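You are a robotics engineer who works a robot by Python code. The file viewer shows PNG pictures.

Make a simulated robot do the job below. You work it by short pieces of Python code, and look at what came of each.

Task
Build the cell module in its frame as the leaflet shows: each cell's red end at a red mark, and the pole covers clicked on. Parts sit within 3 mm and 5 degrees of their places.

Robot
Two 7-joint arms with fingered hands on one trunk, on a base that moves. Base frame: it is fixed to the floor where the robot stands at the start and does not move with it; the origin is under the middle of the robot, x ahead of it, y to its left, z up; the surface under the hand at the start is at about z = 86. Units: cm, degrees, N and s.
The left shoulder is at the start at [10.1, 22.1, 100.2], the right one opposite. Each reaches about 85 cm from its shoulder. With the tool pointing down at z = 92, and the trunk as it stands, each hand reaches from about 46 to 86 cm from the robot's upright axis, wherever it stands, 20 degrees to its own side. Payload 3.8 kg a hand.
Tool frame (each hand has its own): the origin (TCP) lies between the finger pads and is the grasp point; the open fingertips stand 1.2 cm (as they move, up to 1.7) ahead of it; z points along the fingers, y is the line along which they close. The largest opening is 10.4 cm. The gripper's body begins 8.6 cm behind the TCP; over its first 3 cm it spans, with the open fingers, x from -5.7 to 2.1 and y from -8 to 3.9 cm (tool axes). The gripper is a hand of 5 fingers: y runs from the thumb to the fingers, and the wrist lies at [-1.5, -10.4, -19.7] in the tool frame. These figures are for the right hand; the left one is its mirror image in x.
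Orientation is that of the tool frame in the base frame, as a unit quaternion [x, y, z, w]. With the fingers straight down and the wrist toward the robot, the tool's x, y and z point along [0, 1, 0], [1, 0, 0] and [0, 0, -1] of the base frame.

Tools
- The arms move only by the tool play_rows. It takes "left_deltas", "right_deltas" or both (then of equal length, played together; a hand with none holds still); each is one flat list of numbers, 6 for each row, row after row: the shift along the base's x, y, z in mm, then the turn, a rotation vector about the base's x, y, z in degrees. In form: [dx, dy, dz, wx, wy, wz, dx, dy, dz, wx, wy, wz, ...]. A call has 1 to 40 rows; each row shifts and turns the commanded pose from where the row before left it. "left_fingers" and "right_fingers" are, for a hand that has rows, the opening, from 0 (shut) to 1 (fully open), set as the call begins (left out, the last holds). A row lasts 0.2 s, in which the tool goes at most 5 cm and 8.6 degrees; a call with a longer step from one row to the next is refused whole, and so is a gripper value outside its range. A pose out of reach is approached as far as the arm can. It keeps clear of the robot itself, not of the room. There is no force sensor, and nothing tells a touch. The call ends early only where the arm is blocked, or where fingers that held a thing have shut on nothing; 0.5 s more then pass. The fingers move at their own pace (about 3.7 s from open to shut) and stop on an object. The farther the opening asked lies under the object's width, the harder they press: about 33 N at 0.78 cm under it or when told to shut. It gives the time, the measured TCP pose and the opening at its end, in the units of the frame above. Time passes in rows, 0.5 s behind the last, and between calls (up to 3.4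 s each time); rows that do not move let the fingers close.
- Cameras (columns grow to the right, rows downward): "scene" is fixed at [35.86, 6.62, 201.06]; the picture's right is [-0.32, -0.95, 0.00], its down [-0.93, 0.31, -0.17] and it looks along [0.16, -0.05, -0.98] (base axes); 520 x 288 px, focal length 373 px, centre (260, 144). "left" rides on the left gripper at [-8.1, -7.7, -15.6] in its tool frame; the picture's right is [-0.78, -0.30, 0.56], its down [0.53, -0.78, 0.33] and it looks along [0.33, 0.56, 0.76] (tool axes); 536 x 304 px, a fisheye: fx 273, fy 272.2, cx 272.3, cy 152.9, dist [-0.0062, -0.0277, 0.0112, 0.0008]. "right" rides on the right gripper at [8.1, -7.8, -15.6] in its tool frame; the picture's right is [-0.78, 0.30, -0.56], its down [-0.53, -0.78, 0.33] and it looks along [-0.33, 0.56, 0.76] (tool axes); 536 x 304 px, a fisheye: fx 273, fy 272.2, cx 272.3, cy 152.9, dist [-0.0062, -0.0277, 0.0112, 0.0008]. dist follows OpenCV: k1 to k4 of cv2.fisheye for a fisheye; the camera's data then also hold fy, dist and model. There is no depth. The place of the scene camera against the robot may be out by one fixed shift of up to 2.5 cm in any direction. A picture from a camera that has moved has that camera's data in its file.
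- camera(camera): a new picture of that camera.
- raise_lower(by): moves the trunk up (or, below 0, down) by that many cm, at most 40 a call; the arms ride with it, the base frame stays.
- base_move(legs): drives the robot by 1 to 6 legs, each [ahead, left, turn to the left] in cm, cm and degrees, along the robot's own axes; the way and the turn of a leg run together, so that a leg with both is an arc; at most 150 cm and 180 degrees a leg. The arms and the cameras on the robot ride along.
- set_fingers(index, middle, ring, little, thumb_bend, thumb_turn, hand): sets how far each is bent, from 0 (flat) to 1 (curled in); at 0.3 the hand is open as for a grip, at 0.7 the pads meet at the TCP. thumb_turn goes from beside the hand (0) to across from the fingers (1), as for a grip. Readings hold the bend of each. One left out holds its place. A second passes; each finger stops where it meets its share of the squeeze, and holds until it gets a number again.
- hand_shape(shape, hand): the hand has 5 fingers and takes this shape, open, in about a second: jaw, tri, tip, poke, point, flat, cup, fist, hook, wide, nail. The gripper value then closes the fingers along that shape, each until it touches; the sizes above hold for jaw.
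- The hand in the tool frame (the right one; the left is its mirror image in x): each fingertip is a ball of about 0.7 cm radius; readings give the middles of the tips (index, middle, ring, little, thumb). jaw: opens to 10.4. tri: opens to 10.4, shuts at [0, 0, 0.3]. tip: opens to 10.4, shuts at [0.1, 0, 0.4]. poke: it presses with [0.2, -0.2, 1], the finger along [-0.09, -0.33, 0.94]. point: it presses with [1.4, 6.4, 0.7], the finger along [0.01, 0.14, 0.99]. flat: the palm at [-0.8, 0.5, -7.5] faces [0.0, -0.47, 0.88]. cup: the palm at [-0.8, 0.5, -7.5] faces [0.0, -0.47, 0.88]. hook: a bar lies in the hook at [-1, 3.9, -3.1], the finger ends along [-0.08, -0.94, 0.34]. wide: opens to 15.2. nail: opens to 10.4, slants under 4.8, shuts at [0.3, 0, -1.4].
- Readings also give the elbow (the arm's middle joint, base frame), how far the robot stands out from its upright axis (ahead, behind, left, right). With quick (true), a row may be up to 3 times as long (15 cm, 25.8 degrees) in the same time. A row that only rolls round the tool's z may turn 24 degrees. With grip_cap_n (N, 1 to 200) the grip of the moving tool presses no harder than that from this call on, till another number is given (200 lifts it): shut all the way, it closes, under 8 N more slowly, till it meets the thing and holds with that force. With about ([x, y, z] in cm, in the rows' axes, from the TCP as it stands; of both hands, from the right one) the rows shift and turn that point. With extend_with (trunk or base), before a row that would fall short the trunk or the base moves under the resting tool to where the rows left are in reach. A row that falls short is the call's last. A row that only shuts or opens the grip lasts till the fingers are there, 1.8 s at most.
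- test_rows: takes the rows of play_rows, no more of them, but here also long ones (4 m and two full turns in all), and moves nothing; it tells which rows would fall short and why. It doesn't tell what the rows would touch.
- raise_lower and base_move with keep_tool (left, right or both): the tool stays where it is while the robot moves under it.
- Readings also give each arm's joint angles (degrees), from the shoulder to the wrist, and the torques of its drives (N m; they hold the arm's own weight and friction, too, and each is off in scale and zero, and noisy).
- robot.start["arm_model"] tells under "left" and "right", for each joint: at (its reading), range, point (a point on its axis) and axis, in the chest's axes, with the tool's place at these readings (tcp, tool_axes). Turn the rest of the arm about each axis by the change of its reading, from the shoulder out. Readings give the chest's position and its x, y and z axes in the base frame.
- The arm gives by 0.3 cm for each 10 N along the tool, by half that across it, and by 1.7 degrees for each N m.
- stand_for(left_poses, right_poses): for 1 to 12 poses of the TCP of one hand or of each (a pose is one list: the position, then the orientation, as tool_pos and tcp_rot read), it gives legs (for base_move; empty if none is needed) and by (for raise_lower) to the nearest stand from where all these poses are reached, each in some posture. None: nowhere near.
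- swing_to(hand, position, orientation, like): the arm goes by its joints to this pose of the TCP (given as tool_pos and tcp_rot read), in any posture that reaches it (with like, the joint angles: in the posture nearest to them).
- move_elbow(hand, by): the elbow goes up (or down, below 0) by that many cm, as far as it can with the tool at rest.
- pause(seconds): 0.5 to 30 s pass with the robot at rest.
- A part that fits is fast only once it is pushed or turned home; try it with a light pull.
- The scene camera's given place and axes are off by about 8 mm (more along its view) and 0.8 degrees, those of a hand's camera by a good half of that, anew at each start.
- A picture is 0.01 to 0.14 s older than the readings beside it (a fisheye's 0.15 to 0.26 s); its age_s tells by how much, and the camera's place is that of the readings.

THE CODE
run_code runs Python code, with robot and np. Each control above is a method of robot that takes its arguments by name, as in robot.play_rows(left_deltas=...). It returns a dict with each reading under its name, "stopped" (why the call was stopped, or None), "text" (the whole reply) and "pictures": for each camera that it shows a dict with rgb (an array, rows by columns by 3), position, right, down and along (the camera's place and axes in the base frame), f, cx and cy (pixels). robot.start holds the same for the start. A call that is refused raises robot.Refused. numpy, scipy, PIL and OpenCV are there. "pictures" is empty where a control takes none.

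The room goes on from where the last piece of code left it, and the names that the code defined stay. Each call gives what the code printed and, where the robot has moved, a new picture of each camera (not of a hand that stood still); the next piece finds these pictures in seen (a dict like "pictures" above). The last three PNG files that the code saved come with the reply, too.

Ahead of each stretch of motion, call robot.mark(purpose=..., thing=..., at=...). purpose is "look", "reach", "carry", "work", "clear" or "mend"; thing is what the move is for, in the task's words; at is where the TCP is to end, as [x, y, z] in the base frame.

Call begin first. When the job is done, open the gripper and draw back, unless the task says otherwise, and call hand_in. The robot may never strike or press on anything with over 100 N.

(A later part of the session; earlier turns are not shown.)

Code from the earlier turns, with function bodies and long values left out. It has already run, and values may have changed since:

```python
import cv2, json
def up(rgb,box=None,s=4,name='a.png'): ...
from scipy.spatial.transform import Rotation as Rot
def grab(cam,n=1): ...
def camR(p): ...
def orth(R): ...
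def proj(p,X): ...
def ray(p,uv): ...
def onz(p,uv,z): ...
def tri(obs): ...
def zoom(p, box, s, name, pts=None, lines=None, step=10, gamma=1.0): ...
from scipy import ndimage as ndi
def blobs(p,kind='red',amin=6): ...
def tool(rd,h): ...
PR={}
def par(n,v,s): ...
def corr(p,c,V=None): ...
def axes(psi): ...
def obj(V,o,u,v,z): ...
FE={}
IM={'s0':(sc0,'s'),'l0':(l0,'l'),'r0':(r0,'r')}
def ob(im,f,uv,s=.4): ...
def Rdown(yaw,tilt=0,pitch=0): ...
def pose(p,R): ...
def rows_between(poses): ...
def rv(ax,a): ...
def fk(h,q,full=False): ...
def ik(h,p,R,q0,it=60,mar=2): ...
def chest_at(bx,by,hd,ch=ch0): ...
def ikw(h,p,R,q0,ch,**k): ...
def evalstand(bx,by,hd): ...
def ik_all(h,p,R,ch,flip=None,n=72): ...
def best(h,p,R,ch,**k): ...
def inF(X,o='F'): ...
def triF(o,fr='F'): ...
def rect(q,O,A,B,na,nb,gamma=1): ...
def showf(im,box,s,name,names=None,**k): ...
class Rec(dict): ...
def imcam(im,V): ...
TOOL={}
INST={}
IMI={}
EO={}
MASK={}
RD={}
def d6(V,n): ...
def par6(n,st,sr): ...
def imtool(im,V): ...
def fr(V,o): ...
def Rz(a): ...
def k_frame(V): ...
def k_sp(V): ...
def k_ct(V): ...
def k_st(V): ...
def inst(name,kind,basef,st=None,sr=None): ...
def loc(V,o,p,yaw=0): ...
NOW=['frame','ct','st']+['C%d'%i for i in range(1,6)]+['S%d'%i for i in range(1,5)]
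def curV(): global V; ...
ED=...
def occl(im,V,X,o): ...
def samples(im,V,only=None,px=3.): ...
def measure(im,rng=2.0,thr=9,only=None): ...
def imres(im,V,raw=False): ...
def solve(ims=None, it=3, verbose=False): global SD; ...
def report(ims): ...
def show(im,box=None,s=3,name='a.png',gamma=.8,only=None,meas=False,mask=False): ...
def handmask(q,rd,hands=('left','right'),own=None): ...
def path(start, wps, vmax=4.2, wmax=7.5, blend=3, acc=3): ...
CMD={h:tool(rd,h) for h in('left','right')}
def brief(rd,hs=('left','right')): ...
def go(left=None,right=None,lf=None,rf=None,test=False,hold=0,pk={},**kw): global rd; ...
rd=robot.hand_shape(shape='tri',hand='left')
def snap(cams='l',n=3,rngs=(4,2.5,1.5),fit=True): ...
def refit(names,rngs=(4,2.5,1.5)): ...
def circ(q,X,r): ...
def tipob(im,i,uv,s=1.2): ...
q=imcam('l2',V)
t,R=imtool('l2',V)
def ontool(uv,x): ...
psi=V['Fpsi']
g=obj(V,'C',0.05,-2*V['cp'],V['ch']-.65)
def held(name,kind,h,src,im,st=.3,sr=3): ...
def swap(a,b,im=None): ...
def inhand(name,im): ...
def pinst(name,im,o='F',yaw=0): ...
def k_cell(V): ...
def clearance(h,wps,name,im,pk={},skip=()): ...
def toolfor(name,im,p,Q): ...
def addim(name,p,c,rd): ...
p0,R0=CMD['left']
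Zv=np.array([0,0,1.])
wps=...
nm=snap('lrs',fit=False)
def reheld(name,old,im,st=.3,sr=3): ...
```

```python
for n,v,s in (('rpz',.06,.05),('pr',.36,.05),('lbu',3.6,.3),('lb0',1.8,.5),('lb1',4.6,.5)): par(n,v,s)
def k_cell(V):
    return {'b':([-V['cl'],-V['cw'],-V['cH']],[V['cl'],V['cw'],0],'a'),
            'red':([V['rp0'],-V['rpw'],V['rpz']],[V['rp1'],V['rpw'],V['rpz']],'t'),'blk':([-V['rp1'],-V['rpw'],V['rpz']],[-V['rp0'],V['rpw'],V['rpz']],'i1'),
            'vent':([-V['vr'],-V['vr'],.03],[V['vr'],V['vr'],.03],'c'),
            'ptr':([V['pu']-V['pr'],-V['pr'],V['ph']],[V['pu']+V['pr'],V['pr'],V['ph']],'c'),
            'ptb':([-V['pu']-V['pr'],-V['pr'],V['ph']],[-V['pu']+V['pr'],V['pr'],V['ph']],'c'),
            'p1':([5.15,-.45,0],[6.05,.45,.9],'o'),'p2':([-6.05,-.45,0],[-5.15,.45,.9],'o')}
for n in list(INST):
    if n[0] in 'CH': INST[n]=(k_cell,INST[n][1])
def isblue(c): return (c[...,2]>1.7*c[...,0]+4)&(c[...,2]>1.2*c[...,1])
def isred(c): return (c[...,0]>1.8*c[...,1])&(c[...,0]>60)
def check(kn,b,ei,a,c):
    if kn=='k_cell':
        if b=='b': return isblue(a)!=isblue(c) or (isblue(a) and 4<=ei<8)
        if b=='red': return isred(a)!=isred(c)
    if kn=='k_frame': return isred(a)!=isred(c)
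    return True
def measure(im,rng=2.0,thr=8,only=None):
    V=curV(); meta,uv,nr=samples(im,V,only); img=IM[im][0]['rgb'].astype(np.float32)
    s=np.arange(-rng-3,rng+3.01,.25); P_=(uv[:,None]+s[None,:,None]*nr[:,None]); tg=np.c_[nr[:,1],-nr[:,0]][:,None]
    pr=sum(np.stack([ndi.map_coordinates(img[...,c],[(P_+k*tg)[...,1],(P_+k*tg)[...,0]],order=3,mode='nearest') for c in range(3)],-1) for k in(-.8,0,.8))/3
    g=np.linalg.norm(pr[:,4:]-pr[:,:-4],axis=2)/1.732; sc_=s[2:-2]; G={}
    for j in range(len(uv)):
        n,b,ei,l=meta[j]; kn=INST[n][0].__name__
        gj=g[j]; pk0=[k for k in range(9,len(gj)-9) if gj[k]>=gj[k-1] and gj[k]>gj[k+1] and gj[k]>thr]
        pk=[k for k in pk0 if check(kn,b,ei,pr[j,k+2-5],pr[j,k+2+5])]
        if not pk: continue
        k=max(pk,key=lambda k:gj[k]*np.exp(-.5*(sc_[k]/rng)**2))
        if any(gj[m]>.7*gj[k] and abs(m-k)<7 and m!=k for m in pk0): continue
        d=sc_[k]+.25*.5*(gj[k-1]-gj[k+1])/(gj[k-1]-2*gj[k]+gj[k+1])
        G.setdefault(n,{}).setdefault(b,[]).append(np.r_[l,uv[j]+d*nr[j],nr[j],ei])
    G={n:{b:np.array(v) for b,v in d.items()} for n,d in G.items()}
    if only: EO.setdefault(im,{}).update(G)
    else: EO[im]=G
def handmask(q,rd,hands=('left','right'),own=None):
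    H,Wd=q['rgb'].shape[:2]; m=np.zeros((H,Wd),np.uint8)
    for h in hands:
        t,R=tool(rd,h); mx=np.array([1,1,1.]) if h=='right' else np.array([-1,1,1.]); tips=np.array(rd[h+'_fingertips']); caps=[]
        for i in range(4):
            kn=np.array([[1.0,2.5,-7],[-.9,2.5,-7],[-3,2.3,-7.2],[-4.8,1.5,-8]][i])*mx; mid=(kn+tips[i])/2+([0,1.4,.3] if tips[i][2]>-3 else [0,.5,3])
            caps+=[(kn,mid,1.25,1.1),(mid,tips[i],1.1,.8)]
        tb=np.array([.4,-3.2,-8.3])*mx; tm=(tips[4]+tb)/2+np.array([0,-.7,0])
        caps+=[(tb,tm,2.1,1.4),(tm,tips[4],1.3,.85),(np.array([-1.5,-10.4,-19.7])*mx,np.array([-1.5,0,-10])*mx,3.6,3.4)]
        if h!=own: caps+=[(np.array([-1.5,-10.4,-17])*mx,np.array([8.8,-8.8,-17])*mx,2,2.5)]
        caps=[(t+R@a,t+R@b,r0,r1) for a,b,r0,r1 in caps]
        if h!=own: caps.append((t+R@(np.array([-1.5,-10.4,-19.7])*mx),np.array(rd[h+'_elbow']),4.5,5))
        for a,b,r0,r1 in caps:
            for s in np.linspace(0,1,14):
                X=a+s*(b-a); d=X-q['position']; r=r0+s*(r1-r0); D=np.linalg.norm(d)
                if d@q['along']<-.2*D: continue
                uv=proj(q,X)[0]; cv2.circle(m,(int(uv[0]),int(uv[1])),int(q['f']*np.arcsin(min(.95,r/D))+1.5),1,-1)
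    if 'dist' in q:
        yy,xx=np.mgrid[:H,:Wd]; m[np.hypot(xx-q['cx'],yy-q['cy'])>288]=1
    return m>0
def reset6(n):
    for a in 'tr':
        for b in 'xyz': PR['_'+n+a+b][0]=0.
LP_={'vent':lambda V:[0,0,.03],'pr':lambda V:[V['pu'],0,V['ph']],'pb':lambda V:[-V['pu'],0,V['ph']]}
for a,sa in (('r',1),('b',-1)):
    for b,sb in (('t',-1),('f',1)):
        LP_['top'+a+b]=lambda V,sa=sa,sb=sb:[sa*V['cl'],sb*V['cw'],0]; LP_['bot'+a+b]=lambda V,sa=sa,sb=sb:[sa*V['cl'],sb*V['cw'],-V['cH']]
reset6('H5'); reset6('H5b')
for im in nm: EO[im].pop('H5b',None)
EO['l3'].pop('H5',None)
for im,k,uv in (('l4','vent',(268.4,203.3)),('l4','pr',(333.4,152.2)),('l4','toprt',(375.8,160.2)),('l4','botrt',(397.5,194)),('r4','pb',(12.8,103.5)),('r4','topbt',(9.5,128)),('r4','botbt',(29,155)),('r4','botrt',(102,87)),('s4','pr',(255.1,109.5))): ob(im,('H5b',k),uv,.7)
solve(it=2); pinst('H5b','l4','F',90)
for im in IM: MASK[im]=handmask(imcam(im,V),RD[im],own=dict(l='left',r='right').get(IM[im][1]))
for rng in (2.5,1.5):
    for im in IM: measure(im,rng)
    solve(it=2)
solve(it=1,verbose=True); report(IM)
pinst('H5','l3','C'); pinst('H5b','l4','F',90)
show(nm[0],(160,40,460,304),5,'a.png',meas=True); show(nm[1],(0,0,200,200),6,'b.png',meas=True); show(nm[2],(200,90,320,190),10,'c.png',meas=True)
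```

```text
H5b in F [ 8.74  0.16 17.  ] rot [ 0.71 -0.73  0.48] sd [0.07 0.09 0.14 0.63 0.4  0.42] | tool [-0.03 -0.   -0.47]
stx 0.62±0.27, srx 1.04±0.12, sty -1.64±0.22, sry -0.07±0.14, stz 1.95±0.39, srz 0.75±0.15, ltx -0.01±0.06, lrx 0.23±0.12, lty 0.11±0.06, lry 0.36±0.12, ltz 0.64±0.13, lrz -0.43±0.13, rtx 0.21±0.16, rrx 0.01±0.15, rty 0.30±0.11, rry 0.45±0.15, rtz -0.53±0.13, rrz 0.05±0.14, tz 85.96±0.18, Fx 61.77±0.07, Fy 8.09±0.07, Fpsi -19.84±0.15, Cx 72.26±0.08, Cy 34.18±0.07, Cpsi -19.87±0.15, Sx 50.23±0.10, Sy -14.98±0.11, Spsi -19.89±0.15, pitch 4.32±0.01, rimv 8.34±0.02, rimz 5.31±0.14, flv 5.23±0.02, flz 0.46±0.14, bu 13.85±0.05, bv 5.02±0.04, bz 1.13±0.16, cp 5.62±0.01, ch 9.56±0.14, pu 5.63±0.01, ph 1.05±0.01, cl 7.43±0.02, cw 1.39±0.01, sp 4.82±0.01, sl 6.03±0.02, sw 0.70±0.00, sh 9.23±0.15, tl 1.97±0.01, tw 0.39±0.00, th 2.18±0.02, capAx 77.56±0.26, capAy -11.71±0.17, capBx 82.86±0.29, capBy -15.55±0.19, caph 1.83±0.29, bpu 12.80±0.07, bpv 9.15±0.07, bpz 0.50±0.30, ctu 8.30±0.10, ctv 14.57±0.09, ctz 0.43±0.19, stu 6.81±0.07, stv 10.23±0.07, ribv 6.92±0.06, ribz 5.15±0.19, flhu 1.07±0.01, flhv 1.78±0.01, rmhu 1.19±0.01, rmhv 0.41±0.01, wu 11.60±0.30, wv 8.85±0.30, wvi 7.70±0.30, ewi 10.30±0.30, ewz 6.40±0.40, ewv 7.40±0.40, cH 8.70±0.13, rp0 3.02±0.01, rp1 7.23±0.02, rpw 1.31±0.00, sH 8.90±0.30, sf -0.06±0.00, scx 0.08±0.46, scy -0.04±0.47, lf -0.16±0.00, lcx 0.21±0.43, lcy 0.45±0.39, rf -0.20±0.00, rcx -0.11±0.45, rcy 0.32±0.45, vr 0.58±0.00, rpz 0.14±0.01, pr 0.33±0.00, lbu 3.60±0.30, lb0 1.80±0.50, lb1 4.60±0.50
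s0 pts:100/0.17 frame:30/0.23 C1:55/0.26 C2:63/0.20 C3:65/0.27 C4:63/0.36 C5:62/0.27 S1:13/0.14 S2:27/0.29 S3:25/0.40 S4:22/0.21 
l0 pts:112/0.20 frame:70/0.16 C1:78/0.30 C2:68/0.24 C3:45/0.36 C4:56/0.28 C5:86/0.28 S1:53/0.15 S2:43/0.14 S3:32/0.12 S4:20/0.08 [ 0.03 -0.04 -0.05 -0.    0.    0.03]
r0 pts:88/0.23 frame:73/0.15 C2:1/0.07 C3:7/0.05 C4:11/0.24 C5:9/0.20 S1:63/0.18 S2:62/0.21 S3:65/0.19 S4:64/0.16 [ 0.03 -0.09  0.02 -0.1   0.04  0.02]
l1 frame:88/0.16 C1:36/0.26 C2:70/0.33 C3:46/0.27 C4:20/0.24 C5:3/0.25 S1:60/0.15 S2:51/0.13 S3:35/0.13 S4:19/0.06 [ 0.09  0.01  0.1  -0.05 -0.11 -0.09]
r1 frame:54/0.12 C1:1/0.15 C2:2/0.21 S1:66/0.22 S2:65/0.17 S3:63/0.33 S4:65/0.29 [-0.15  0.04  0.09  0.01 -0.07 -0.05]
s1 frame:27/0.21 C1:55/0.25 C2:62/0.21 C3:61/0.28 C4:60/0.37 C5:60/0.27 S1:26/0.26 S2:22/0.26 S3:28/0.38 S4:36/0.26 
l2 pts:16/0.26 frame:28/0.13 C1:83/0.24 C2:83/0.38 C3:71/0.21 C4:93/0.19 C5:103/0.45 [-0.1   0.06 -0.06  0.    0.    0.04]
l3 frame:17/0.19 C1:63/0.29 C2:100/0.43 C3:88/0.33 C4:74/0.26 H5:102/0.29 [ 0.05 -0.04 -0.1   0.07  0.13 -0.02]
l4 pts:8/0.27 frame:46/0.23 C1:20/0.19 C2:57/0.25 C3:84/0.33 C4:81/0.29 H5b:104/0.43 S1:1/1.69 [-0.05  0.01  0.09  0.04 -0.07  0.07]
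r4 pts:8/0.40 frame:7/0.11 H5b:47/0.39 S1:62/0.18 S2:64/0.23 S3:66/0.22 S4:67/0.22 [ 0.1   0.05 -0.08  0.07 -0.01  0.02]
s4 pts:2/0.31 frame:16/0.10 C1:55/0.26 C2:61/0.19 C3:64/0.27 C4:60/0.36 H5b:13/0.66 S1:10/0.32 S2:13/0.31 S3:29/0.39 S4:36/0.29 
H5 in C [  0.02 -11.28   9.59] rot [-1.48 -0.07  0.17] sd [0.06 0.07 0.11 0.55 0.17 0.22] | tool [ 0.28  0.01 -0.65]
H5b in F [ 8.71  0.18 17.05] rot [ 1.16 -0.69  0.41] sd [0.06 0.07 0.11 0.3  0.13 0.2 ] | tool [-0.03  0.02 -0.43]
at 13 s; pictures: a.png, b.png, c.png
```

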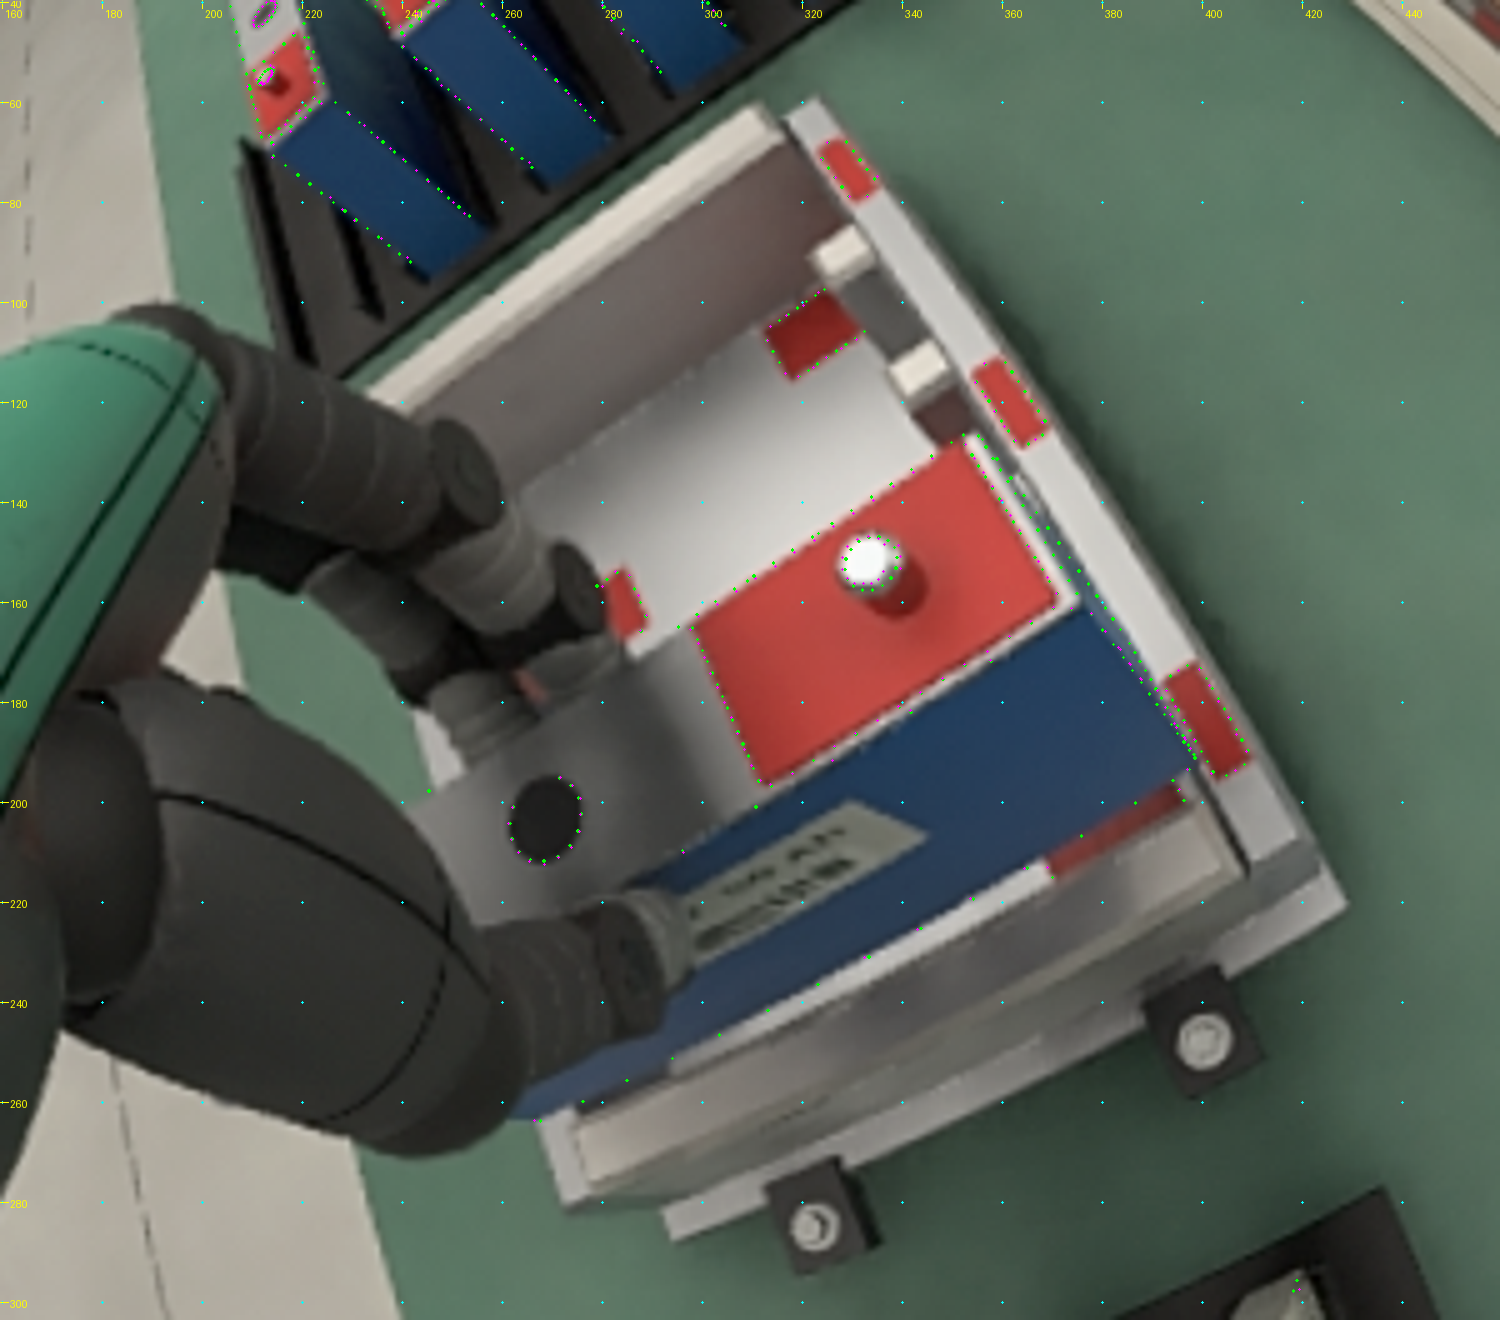

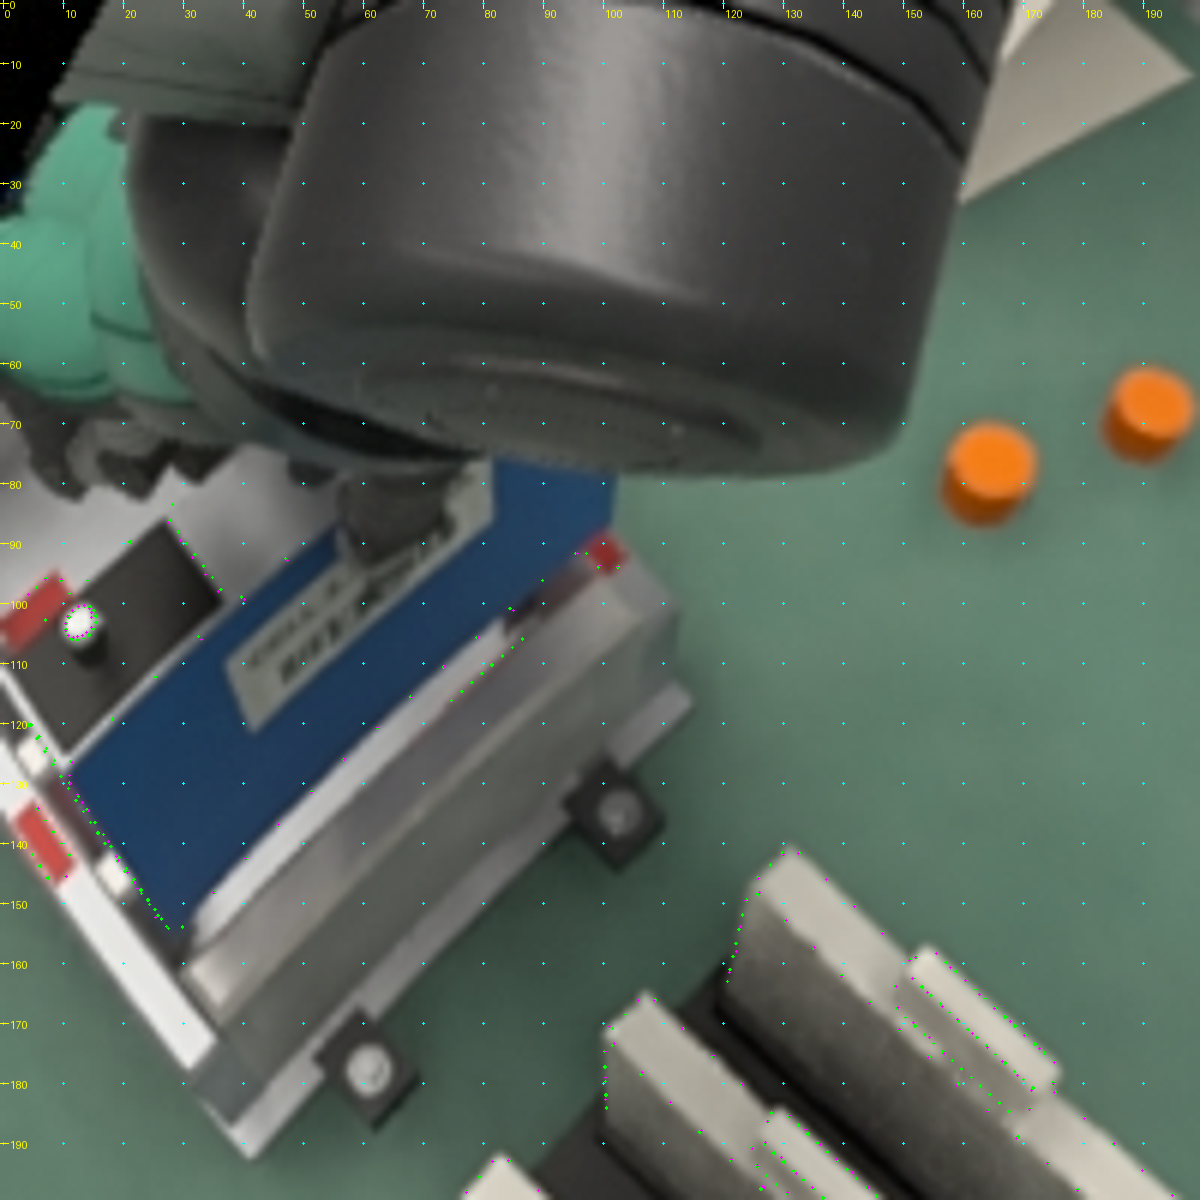

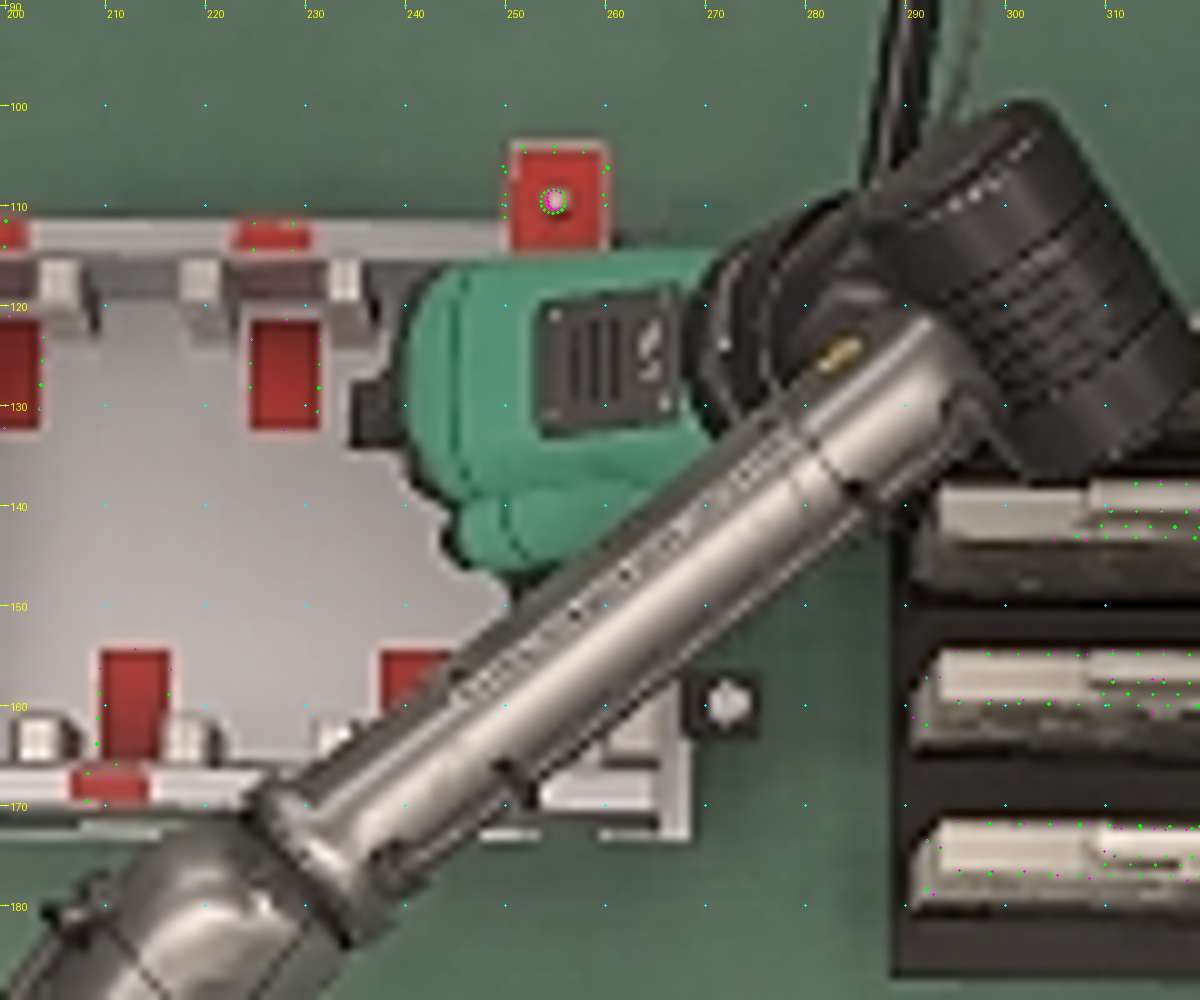

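```python
def aim(h,name,im,p,yaw,cmd=None):
    # commanded tool pose that puts held part 'name' (as measured in im) at frame point p with the given yaw
    V=curV(); p0,Q0=INST[name][1](V,im); p1,Q1=loc(V,'F',p,yaw); D=Q1@Q0.T; t,R=cmd or CMD[h]
    return p1+D@(t-p0),D@R
u5=2*V['pitch']
a=aim('left','H5b','l4',[u5,0,16.1],90); b=aim('left','H5b','l4',[u5,0,13.4],90)
go(left=[(*a,.6),(*b,.9)],pk=dict(blend=1.5))
nm=snap('lrs',fit=False); reheld('H5c','H5b',nm[0],.15,1.5); refit(nm,(3,2,1.5)); pinst('H5c',nm[0],'F',90)
show(nm[0],(200,40,460,304),5,'a.png'); show(nm[1],(0,40,160,200),6,'b.png')
```

```text
7 rows t 16.0 stopped None chest [13.76, -2.15, 101.25]
left F [ 8.58 -0.13 13.06] yaw 89.44 err [-0.   -0.05  0.17] [ 0.1   0.05 -0.16] w 1.91 tri
   tips [[-1.02, 1.74, 0.43], [0.73, 1.79, 0.4], [2.53, -0.46, -6.51], [3.76, -0.66, -7.09], [-0.17, -1.7, 0.3]] bend [0.61, 0.61, 1.0, 1.0, 0.62, 1.0]
   q [156.3, 15.6, -114.4, 91.7, 111.7, -113.0, 137.8] tq [16.31, 3.35, 6.55, -5.73, -1.19, -1.3, 0.0] elbow [41.63, 21.14, 120.53]
["left joints allow a turn about the tool's z of: [240.0, -50.0]"]
l5 frame:46/0.13 C1:10/0.10 C2:24/0.28 C3:65/0.25 C4:83/0.30 H5c:95/0.29 [ 0.02  0.02 -0.03 -0.08  0.   -0.03]
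r5 frame:3/0.21 H5c:30/0.23 S1:64/0.19 S2:65/0.20 S3:66/0.30 S4:66/0.33 [ 0.03  0.09 -0.05 -0.02 -0.07  0.01]
s5 frame:17/0.11 C1:52/0.25 C2:63/0.21 C3:65/0.25 C4:58/0.35 H5c:15/0.40 S1:10/0.30 S2:12/0.23 S3:27/0.41 S4:36/0.27 
H5c in F [8.620e+00 1.000e-02 1.344e+01] rot [ 0.72 -2.13  0.17] sd [0.05 0.06 0.08 0.49 0.12 0.2 ] | tool [-0.12 -0.05 -0.4 ]
at 16 s; pictures: scene, left, a.png, b.png
```

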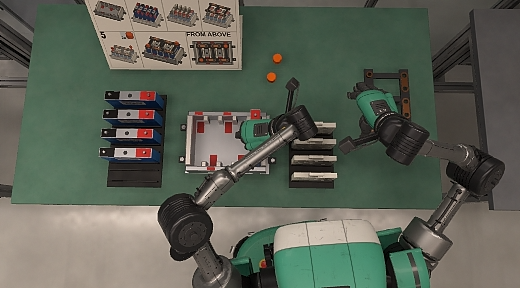

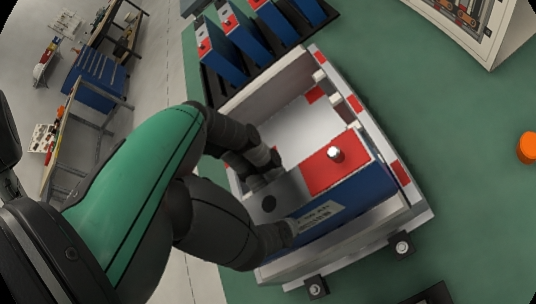

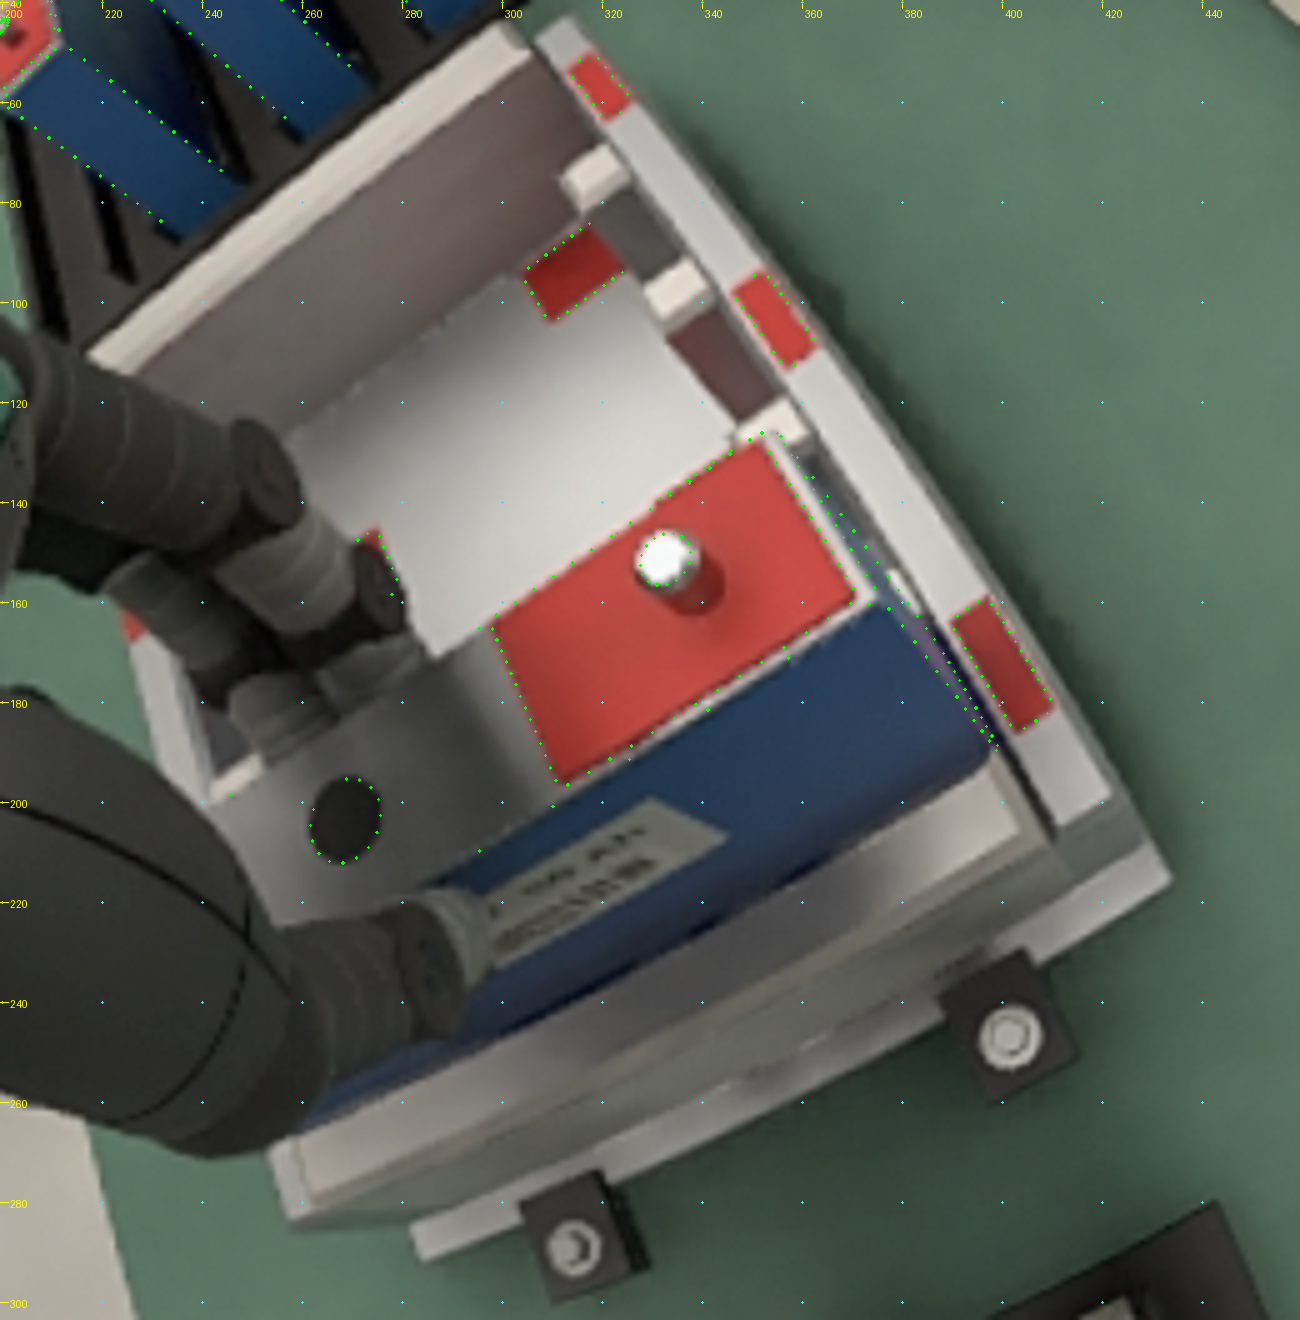

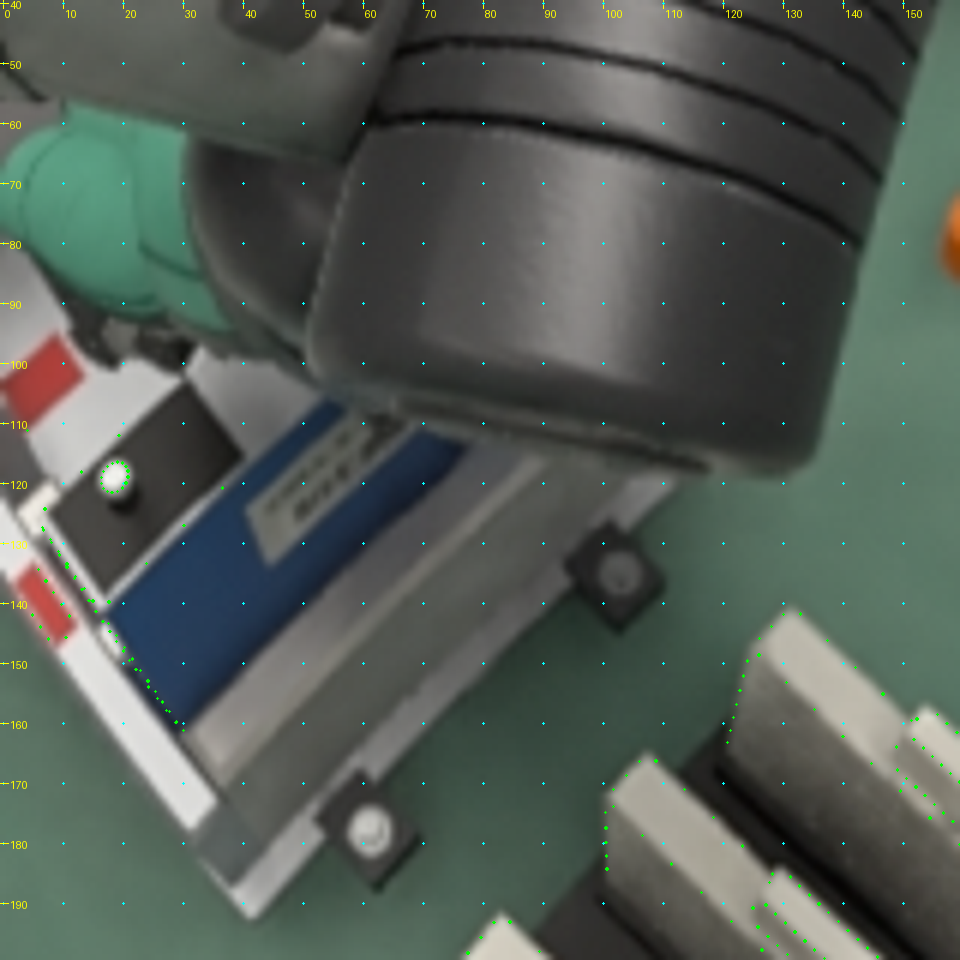

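```python
t,R=CMD['left']
go(left=[(t-Zv*3.0,R,1.3),(t-Zv*3.92,R,.5)],pk=dict(blend=1.5))
nm=snap('lr',fit=False); reheld('H5d','H5c',nm[0],.15,1.5); refit(nm,(3,2,1.5)); pinst('H5d',nm[0],'F',90)
# label geometry
def onface(im,name,uv):
    q=imcam(im,V); p,Q=INST[name][1](V,im); o=Q.T@(q['position']-p); d=Q.T@ray(q,uv); return (o+d*(-V['cw']-.02-o[1])/d[1]).round(2)
print(onface('l2','C4',(323.8,147.2)),onface('l2','C4',(337,159)),onface('l2','C5',(352,204.6)),onface('l2','C5',(362.6,210.6)),onface('l4','H5b',(329.8,199.5)),onface('l4','H5b',(345.6,206.6)))
```

```text
6 rows t 17.7 stopped None chest [13.74, -2.16, 101.29]
left F [ 8.62 -0.21  9.12] yaw 89.49 err [ 0.04 -0.14  0.14] [ 0.1   0.05 -0.16] w 1.93 tri
   tips [[-1.02, 1.74, 0.43], [0.73, 1.79, 0.4], [2.53, -0.46, -6.51], [3.76, -0.66, -7.09], [-0.17, -1.7, 0.3]] bend [0.61, 0.61, 1.0, 1.0, 0.62, 1.0]
   q [154.0, 15.8, -116.5, 95.5, 110.8, -108.9, 141.4] tq [15.3, 2.81, 6.23, -5.19, -0.89, -1.13, -0.05] elbow [42.57, 20.97, 119.42]
["left joints allow a turn about the tool's z of: [290.0, -60.0]"]
l6 frame:57/0.13 C1:1/0.05 C2:13/0.20 C3:41/0.34 C4:69/0.32 H5d:85/0.26 [ 0.12 -0.04  0.06  0.03 -0.05  0.06]
r6 frame:4/0.13 H5d:2/0.27 S1:62/0.14 S2:59/0.18 S3:67/0.31 S4:67/0.27 [ 0.02  0.08  0.01  0.03 -0.05  0.03]
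H5d in F [ 8.61 -0.02  9.6 ] rot [ 2.1  -3.95 -0.71] sd [0.05 0.05 0.07 0.47 0.19 0.22] | tool [-0.03 -0.01 -0.43]
[ 3.53 -1.41 -1.28] [ 3.55 -1.41 -4.42] [ 3.53 -1.41 -1.29] [ 3.55 -1.41 -4.36] [ 3.55 -1.41 -1.38] [ 3.61 -1.41 -4.26]
at 18 s; pictures: scene, left
```

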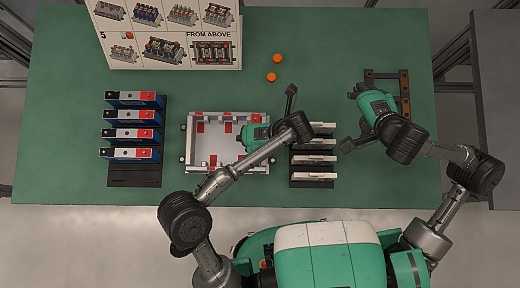

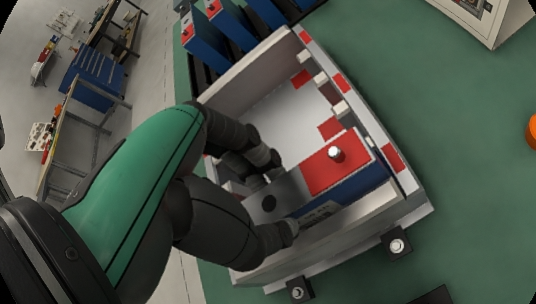

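```python
par('lbu',3.54,.05); par('lb0',1.29,.05); par('lb1',4.39,.05)
def k_cell(V):
    return {'b':([-V['cl'],-V['cw'],-V['cH']],[V['cl'],V['cw'],0],'a'),
            'red':([V['rp0'],-V['rpw'],V['rpz']],[V['rp1'],V['rpw'],V['rpz']],'t'),'blk':([-V['rp1'],-V['rpw'],V['rpz']],[-V['rp0'],V['rpw'],V['rpz']],'i1'),
            'vent':([-V['vr'],-V['vr'],.03],[V['vr'],V['vr'],.03],'c'),
            'lab':([-V['lbu'],-V['cw']-.02,-V['lb1']],[V['lbu'],-V['cw']-.02,-V['lb0']],'s'),
            'p1':([5.15,-.45,0],[6.05,.45,1.1],'o'),'p2':([-6.05,-.45,0],[-5.15,.45,1.1],'o')}
for n in list(INST):
    if n[0] in 'CH': INST[n]=(k_cell,INST[n][1])
MODES=dict(a=range(12),t=range(4),o=[],i0=[2],i1=[3],s=[0,4,5,8])
def samples(im,V,only=None,px=3.):
    q=imcam(im,V); out=[]; XS=[]; TS=[]
    for n in IMI[im]:
        if only and n not in only: continue
        kind,f=INST[n]; t,R=f(V,im)
        for b,(lo,hi,m) in kind(V).items():
            lo=np.array(lo);hi=np.array(hi)
            if m=='c':
                D=np.linalg.norm(t+R@(lo+hi)/2-q['position']); k=int(np.clip(np.pi*(hi[0]-lo[0])*q['f']/D/px,4,24))//2*2
                an=np.linspace(0,2*np.pi,k,endpoint=False); l=np.c_[.5+.5*np.cos(an),.5+.5*np.sin(an),np.ones(k)]
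                XS.append(t+(lo+l*(hi-lo))@R.T); TS.append(np.c_[-np.sin(an),np.cos(an),0*an]@R.T); out+=[(n,b,0,x) for x in l]; continue
            for ei in MODES[m]:
                a,c=ED[ei]; A=t+R@(lo+a*(hi-lo)); C=t+R@(lo+c*(hi-lo))
                uv=proj(q,[A,C]); Lp=np.linalg.norm(uv[0]-uv[1])
                if Lp<3 or min((A-q['position'])@q['along'],(C-q['position'])@q['along'])<1: continue
                k=int(np.clip((Lp-3)/px,1,22)); mg=min(.5,2./Lp); ts=np.linspace(mg,1-mg,k) if k>1 else np.array([.5])
                l=a+ts[:,None]*(c-a); XS.append(A+ts[:,None]*(C-A)); TS.append(np.tile((C-A)/np.linalg.norm(C-A),(k,1))); out+=[(n,b,ei,x) for x in l]
    X=np.vstack(XS); T=np.vstack(TS); uv=proj(q,X); tg=proj(q,X+.02*T)-uv; tg/=np.linalg.norm(tg,axis=1)[:,None]+1e-12; nr=np.c_[-tg[:,1],tg[:,0]]
    H,Wd=q['rgb'].shape[:2]
    ok=~occl(im,V,X,q['position'])&(uv[:,0]>4)&(uv[:,0]<Wd-5)&(uv[:,1]>4)&(uv[:,1]<H-5)
    if im in MASK: ok[ok]&=~MASK[im][uv[ok,1].round().astype(int),uv[ok,0].round().astype(int)]
    i=np.nonzero(ok)[0]
    return [out[j] for j in i],uv[i],nr[i]
def check(kn,b,ei,a,c):
    if kn=='k_cell':
        if b=='b': return isblue(a)!=isblue(c) or (isblue(a) and 4<=ei<8)
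        if b=='lab': return isblue(a)!=isblue(c)
        if b=='red': return isred(a)!=isred(c)
    if kn=='k_frame': return isred(a)!=isred(c)
    return True
for im in ('l5','r5','s5','l6','r6'): IMI[im]=[('H5b' if n in('H5c','H5d') else n) for n in IMI[im]]
for rng in (2.,1.5):
    for im in IM: measure(im,rng)
    solve(it=2)
report(['l4','l5','l6']); pinst('H5b','l6','F',90); pinst('H5','l3','C')
def placed(i,old):
    yaw=90 if i%2 else -90
    inst('P%d'%i,k_cell,lambda V,im:loc(V,'F',[(i-3)*V['pitch'],0,V['ch']],yaw),[.15,.1,.1],[.3,.2,.7]); swap(old,'P%d'%i)
psi=V['Fpsi']; U,W=axes(psi)
t,R=CMD['left']
robot.mark(purpose="clear",thing="cell",at=[float(x) for x in t+4*Zv])
go(left=[],lf=.35)
placed(5,'H5d')
def next_cell(i,depth=.7):
    t,R=CMD['left']; g=obj(V,'C',0,(3-i)*V['cp']-.08,V['ch']-depth)
    robot.mark(purpose="reach",thing="cell",at=[float(x) for x in g])
    go(left=[(t+2*Zv,R,1.5),(t+5*Zv,R,2.5),(g+5*Zv,Rdown(psi)),(g+2*Zv,Rdown(psi),2),(g,Rdown(psi),1.)],pk=dict(blend=2))
next_cell(4)
nm=snap('lrs'); pinst('P5','l7','F',90); print(inF(imtool(nm[0],V)[0],'C'),-V['cp'])
show(nm[2],(180,90,300,190),10,'a.png')
```

```text
l4 pts:8/0.26 frame:41/0.33 C1:20/0.20 C2:41/0.33 C3:46/0.32 C4:36/0.21 H5b:125/0.35 S1:1/1.67 [-0.11  0.04  0.08  0.   -0.06  0.03]
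l5 frame:43/0.15 C1:11/0.10 C2:24/0.27 C3:38/0.19 C4:41/0.19 H5b:110/1.21 [-0.02  0.01 -0.1   0.   -0.02  0.01]
l6 frame:56/0.14 C1:1/0.16 C2:15/0.20 C3:28/0.20 C4:34/0.27 H5b:91/1.02 [ 0.13 -0.05  0.08  0.03  0.02  0.05]
H5b in F [ 8.59 -0.    9.52] rot [0.02 0.27 0.14] sd [0.06 0.06 0.1  0.15 0.11 0.17] | tool [-0.06 -0.01 -0.4 ]
H5 in C [ 1.000e-02 -1.126e+01  9.510e+00] rot [-0.13 -0.06  0.02] sd [0.06 0.06 0.1  0.2  0.17 0.2 ] | tool [ 0.26  0.01 -0.66]
1 rows t 19.8 stopped None chest [13.61, -2.18, 101.28]
left F [ 8.45 -0.1   8.85] yaw 89.46 err [-0.07 -0.03 -0.05] [ 0.08  0.16 -0.16] w 3.63 tri
   tips [[-0.88, 2.61, 0.32], [0.88, 2.56, 0.41], [2.36, -0.67, -5.64], [3.61, -0.9, -6.14], [-0.07, -2.63, 0.31]] bend [0.55, 0.56, 0.95, 0.96, 0.56, 1.0]
   q [153.8, 15.8, -116.5, 95.6, 110.6, -108.8, 141.5] tq [12.69, 1.74, 4.85, -4.57, -0.61, -0.62, -0.09] elbow [42.57, 20.97, 119.42]
["left joints allow a turn about the tool's z of: [290.0, -60.0]"]
20 rows t 24.3 stopped None chest [13.61, -2.18, 101.23]
left F [-28.1   -4.81   8.93] yaw 0.08 err [ 0.02 -0.12  0.11] [ 0.22 -0.29  0.08] w 3.63 tri
   tips [[-0.88, 2.61, 0.32], [0.9, 2.42, 0.41], [2.36, -0.67, -5.64], [3.61, -0.9, -6.14], [-0.07, -2.63, 0.31]] bend [0.55, 0.57, 0.95, 0.96, 0.56, 1.0]
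   q [142.8, 89.9, -100.0, 97.9, 95.0, -76.5, -1.8] tq [7.26, -6.64, 7.58, 0.09, -0.09, 0.8, -0.08] elbow [27.93, 47.65, 101.09]
["left joints allow a turn about the tool's z of: [90.0, -140.0]"]
l7 frame:27/0.14 C1:84/0.25 C2:89/0.33 C3:36/0.65 C4:143/0.22 [ 0.07  0.08  0.02  0.12 -0.03 -0.08]
r7 frame:39/0.13 C1:1/0.27 C2:2/0.03 P5:50/0.25 S1:78/0.14 S2:76/0.15 S3:82/0.24 S4:82/0.26 [ 0.04  0.11 -0.06 -0.02 -0.01 -0.02]
s7 frame:21/0.15 C1:25/0.23 C2:28/0.27 C3:21/1.40 C4:24/0.39 P5:12/0.32 S1:26/0.30 S2:22/0.27 S3:27/0.37 S4:36/0.28 
P5 in F [ 8.58 -0.12  9.55] rot [0.01 0.07 0.04] sd [0.03 0.04 0.07 0.29 0.2  0.23] | tool [-36.79   4.64  -0.48]
[-0.10656705 -5.76851213  8.94915201] -5.618477101717277
at 24 s; pictures: scene, left, a.png
```

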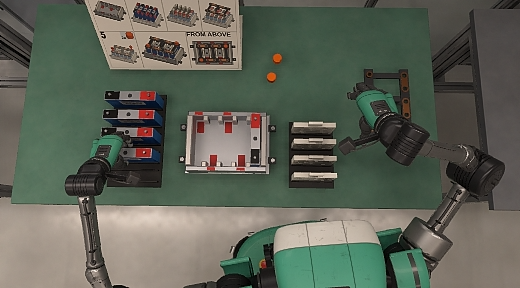

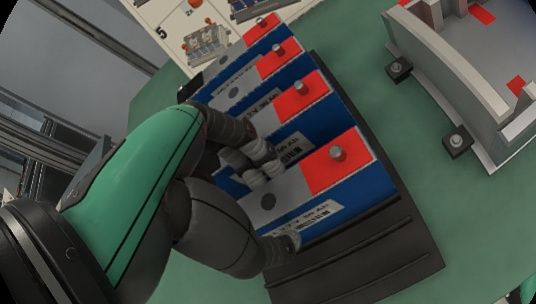

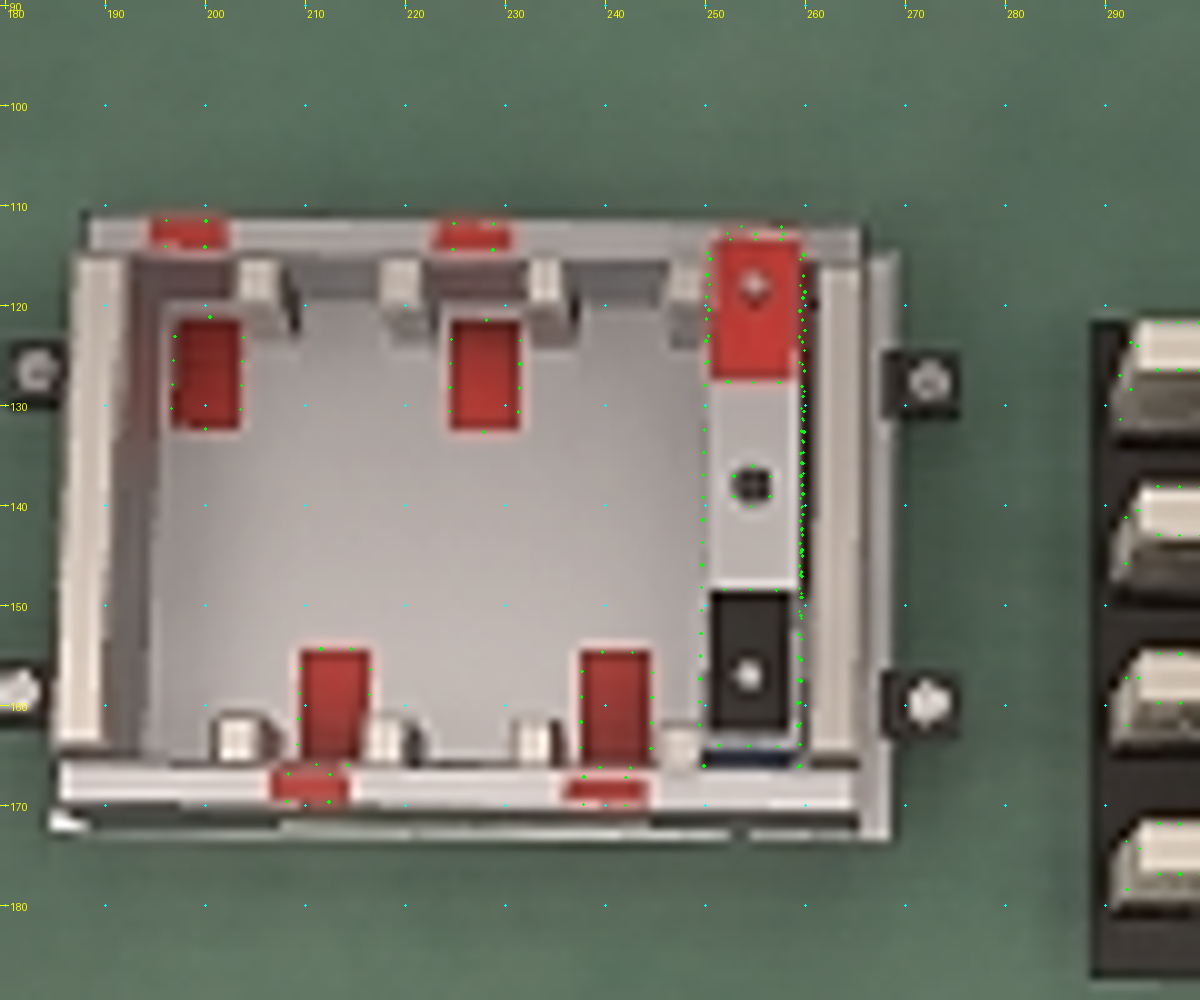

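```python
for im in ('l5','r5','s5','l6','r6'): EO[im].pop('H5b',None)
for im in ('l7','s7'): EO[im].pop('C3',None)
solve(it=1)
np.set_printoptions(suppress=True)
go(left=[],lf=0)
nm=snap('l',fit=False); held('H4',k_cell,'left','C4',nm[0]); refit(nm); pinst('H4',nm[0],'C')
assert 1.6<rd['left_width']<2.6
p0,R0=CMD['left']
wps=[(p0+2*Zv,R0,1.2),(p0+7.6*Zv,R0,2.8),(obj(V,'F',-17,-5.2,17.2),Rdown(psi+28),3.2),(obj(V,'F',0,-0.1,15.6),Rdown(psi+89.7),3.2)]
clearance('left',wps,'H4',nm[0],pk=dict(wmax=6.5))
robot.mark(purpose="carry",thing="cell",at=[float(x) for x in obj(V,'F',0,0,8.9)])
go(left=wps,pk=dict(wmax=6.5))
nm=snap('lrs',fit=False); reheld('H4b','H4',nm[0]); refit(nm,(5,3,2,1.5)); pinst('H4b',nm[0],'F',90)
show(nm[0],(160,40,460,304),5,'a.png',meas=True); show(nm[1],(0,0,200,200),5,'b.png',meas=True)
```

```text
1 rows t 25.8 stopped None chest [13.65, -2.18, 101.23]
left F [-28.11  -4.62   8.81] yaw 0.09 err [ 0.    0.07 -0.01] [ 0.12 -0.23  0.08] w 2.01 tri
   tips [[-0.85, 1.65, 0.42], [0.75, 1.81, 0.36], [2.45, -0.72, -6.15], [3.58, -0.68, -6.58], [0.07, -1.75, 0.35]] bend [0.62, 0.62, 0.99, 1.0, 0.61, 1.0]
   q [142.7, 89.9, -100.0, 97.8, 95.0, -76.5, -1.8] tq [8.38, -6.13, 7.91, -0.12, 0.15, 0.32, -0.07] elbow [28.11, 47.45, 101.34]
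["left joints allow a turn about the tool's z of: [90.0, -140.0]"]
l8 frame:29/0.09 C1:85/0.28 C2:89/0.23 C3:81/0.20 H4:130/0.23 [ 0.07  0.08  0.03  0.08 -0.03 -0.03]
H4 in C [-0.   -5.7   9.51] rot [ 0.32 -0.    0.01] sd [0.06 0.06 0.1  0.19 0.18 0.19] | tool [-0.13 -0.12 -0.67]
clear ct:-0.8 ct:-0.7 ct:-0.1 ct:1.3 C3:3.0 C3:2.9 C3:2.6 C3:2.6 C3:3.0 frame:2.4 frame:2.5 frame:2.4 frame:2.2 frame:2.1 frame:1.9 frame:1.8 frame:1.7 frame:2.7 frame:2.5 frame:2.4 frame:2.3 frame:2.2
21 rows t 30.6 stopped None chest [13.52, -2.21, 101.43]
left F [-0.08 -0.08 15.73] yaw 89.39 err [-0.08  0.02  0.13] [ 0.07  0.25 -0.34] w 1.84 tri
   tips [[-0.85, 1.65, 0.42], [0.78, 1.77, 0.31], [2.49, -0.51, -6.58], [3.71, -0.49, -7.04], [-0.17, -1.92, 0.3]] bend [0.62, 0.63, 1.0, 1.0, 0.61, 1.0]
   q [157.3, 28.9, -114.3, 95.1, 103.1, -115.5, 128.9] tq [15.42, 0.73, 7.23, -5.08, -1.44, -0.85, 0.07] elbow [40.75, 27.56, 119.81]
["left joints allow a turn about the tool's z of: [220.0, -40.0]"]
l9 frame:66/0.17 C1:44/0.32 C2:56/0.33 C3:57/0.28 H4b:112/0.21 P5:24/0.12 [-0.08 -0.08  0.07  0.02 -0.01  0.06]
r9 frame:18/0.22 H4b:73/0.16 P5:64/0.25 S1:78/0.16 S2:76/0.14 S3:83/0.29 S4:82/0.21 [ 0.1  -0.08 -0.   -0.07 -0.06 -0.  ]
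s9 frame:4/0.15 C1:27/0.23 C2:28/0.23 C3:21/0.39 H4b:1/1.03 S1:26/0.27 S2:25/0.27 S3:28/0.38 S4:35/0.22 
H4b in F [ 0.13  0.05 16.27] rot [0.15 0.11 1.67] sd [0.05 0.05 0.09 0.17 0.12 0.18] | tool [-0.17 -0.09 -0.47]
at 31 s; pictures: scene, left, a.png, b.png
```

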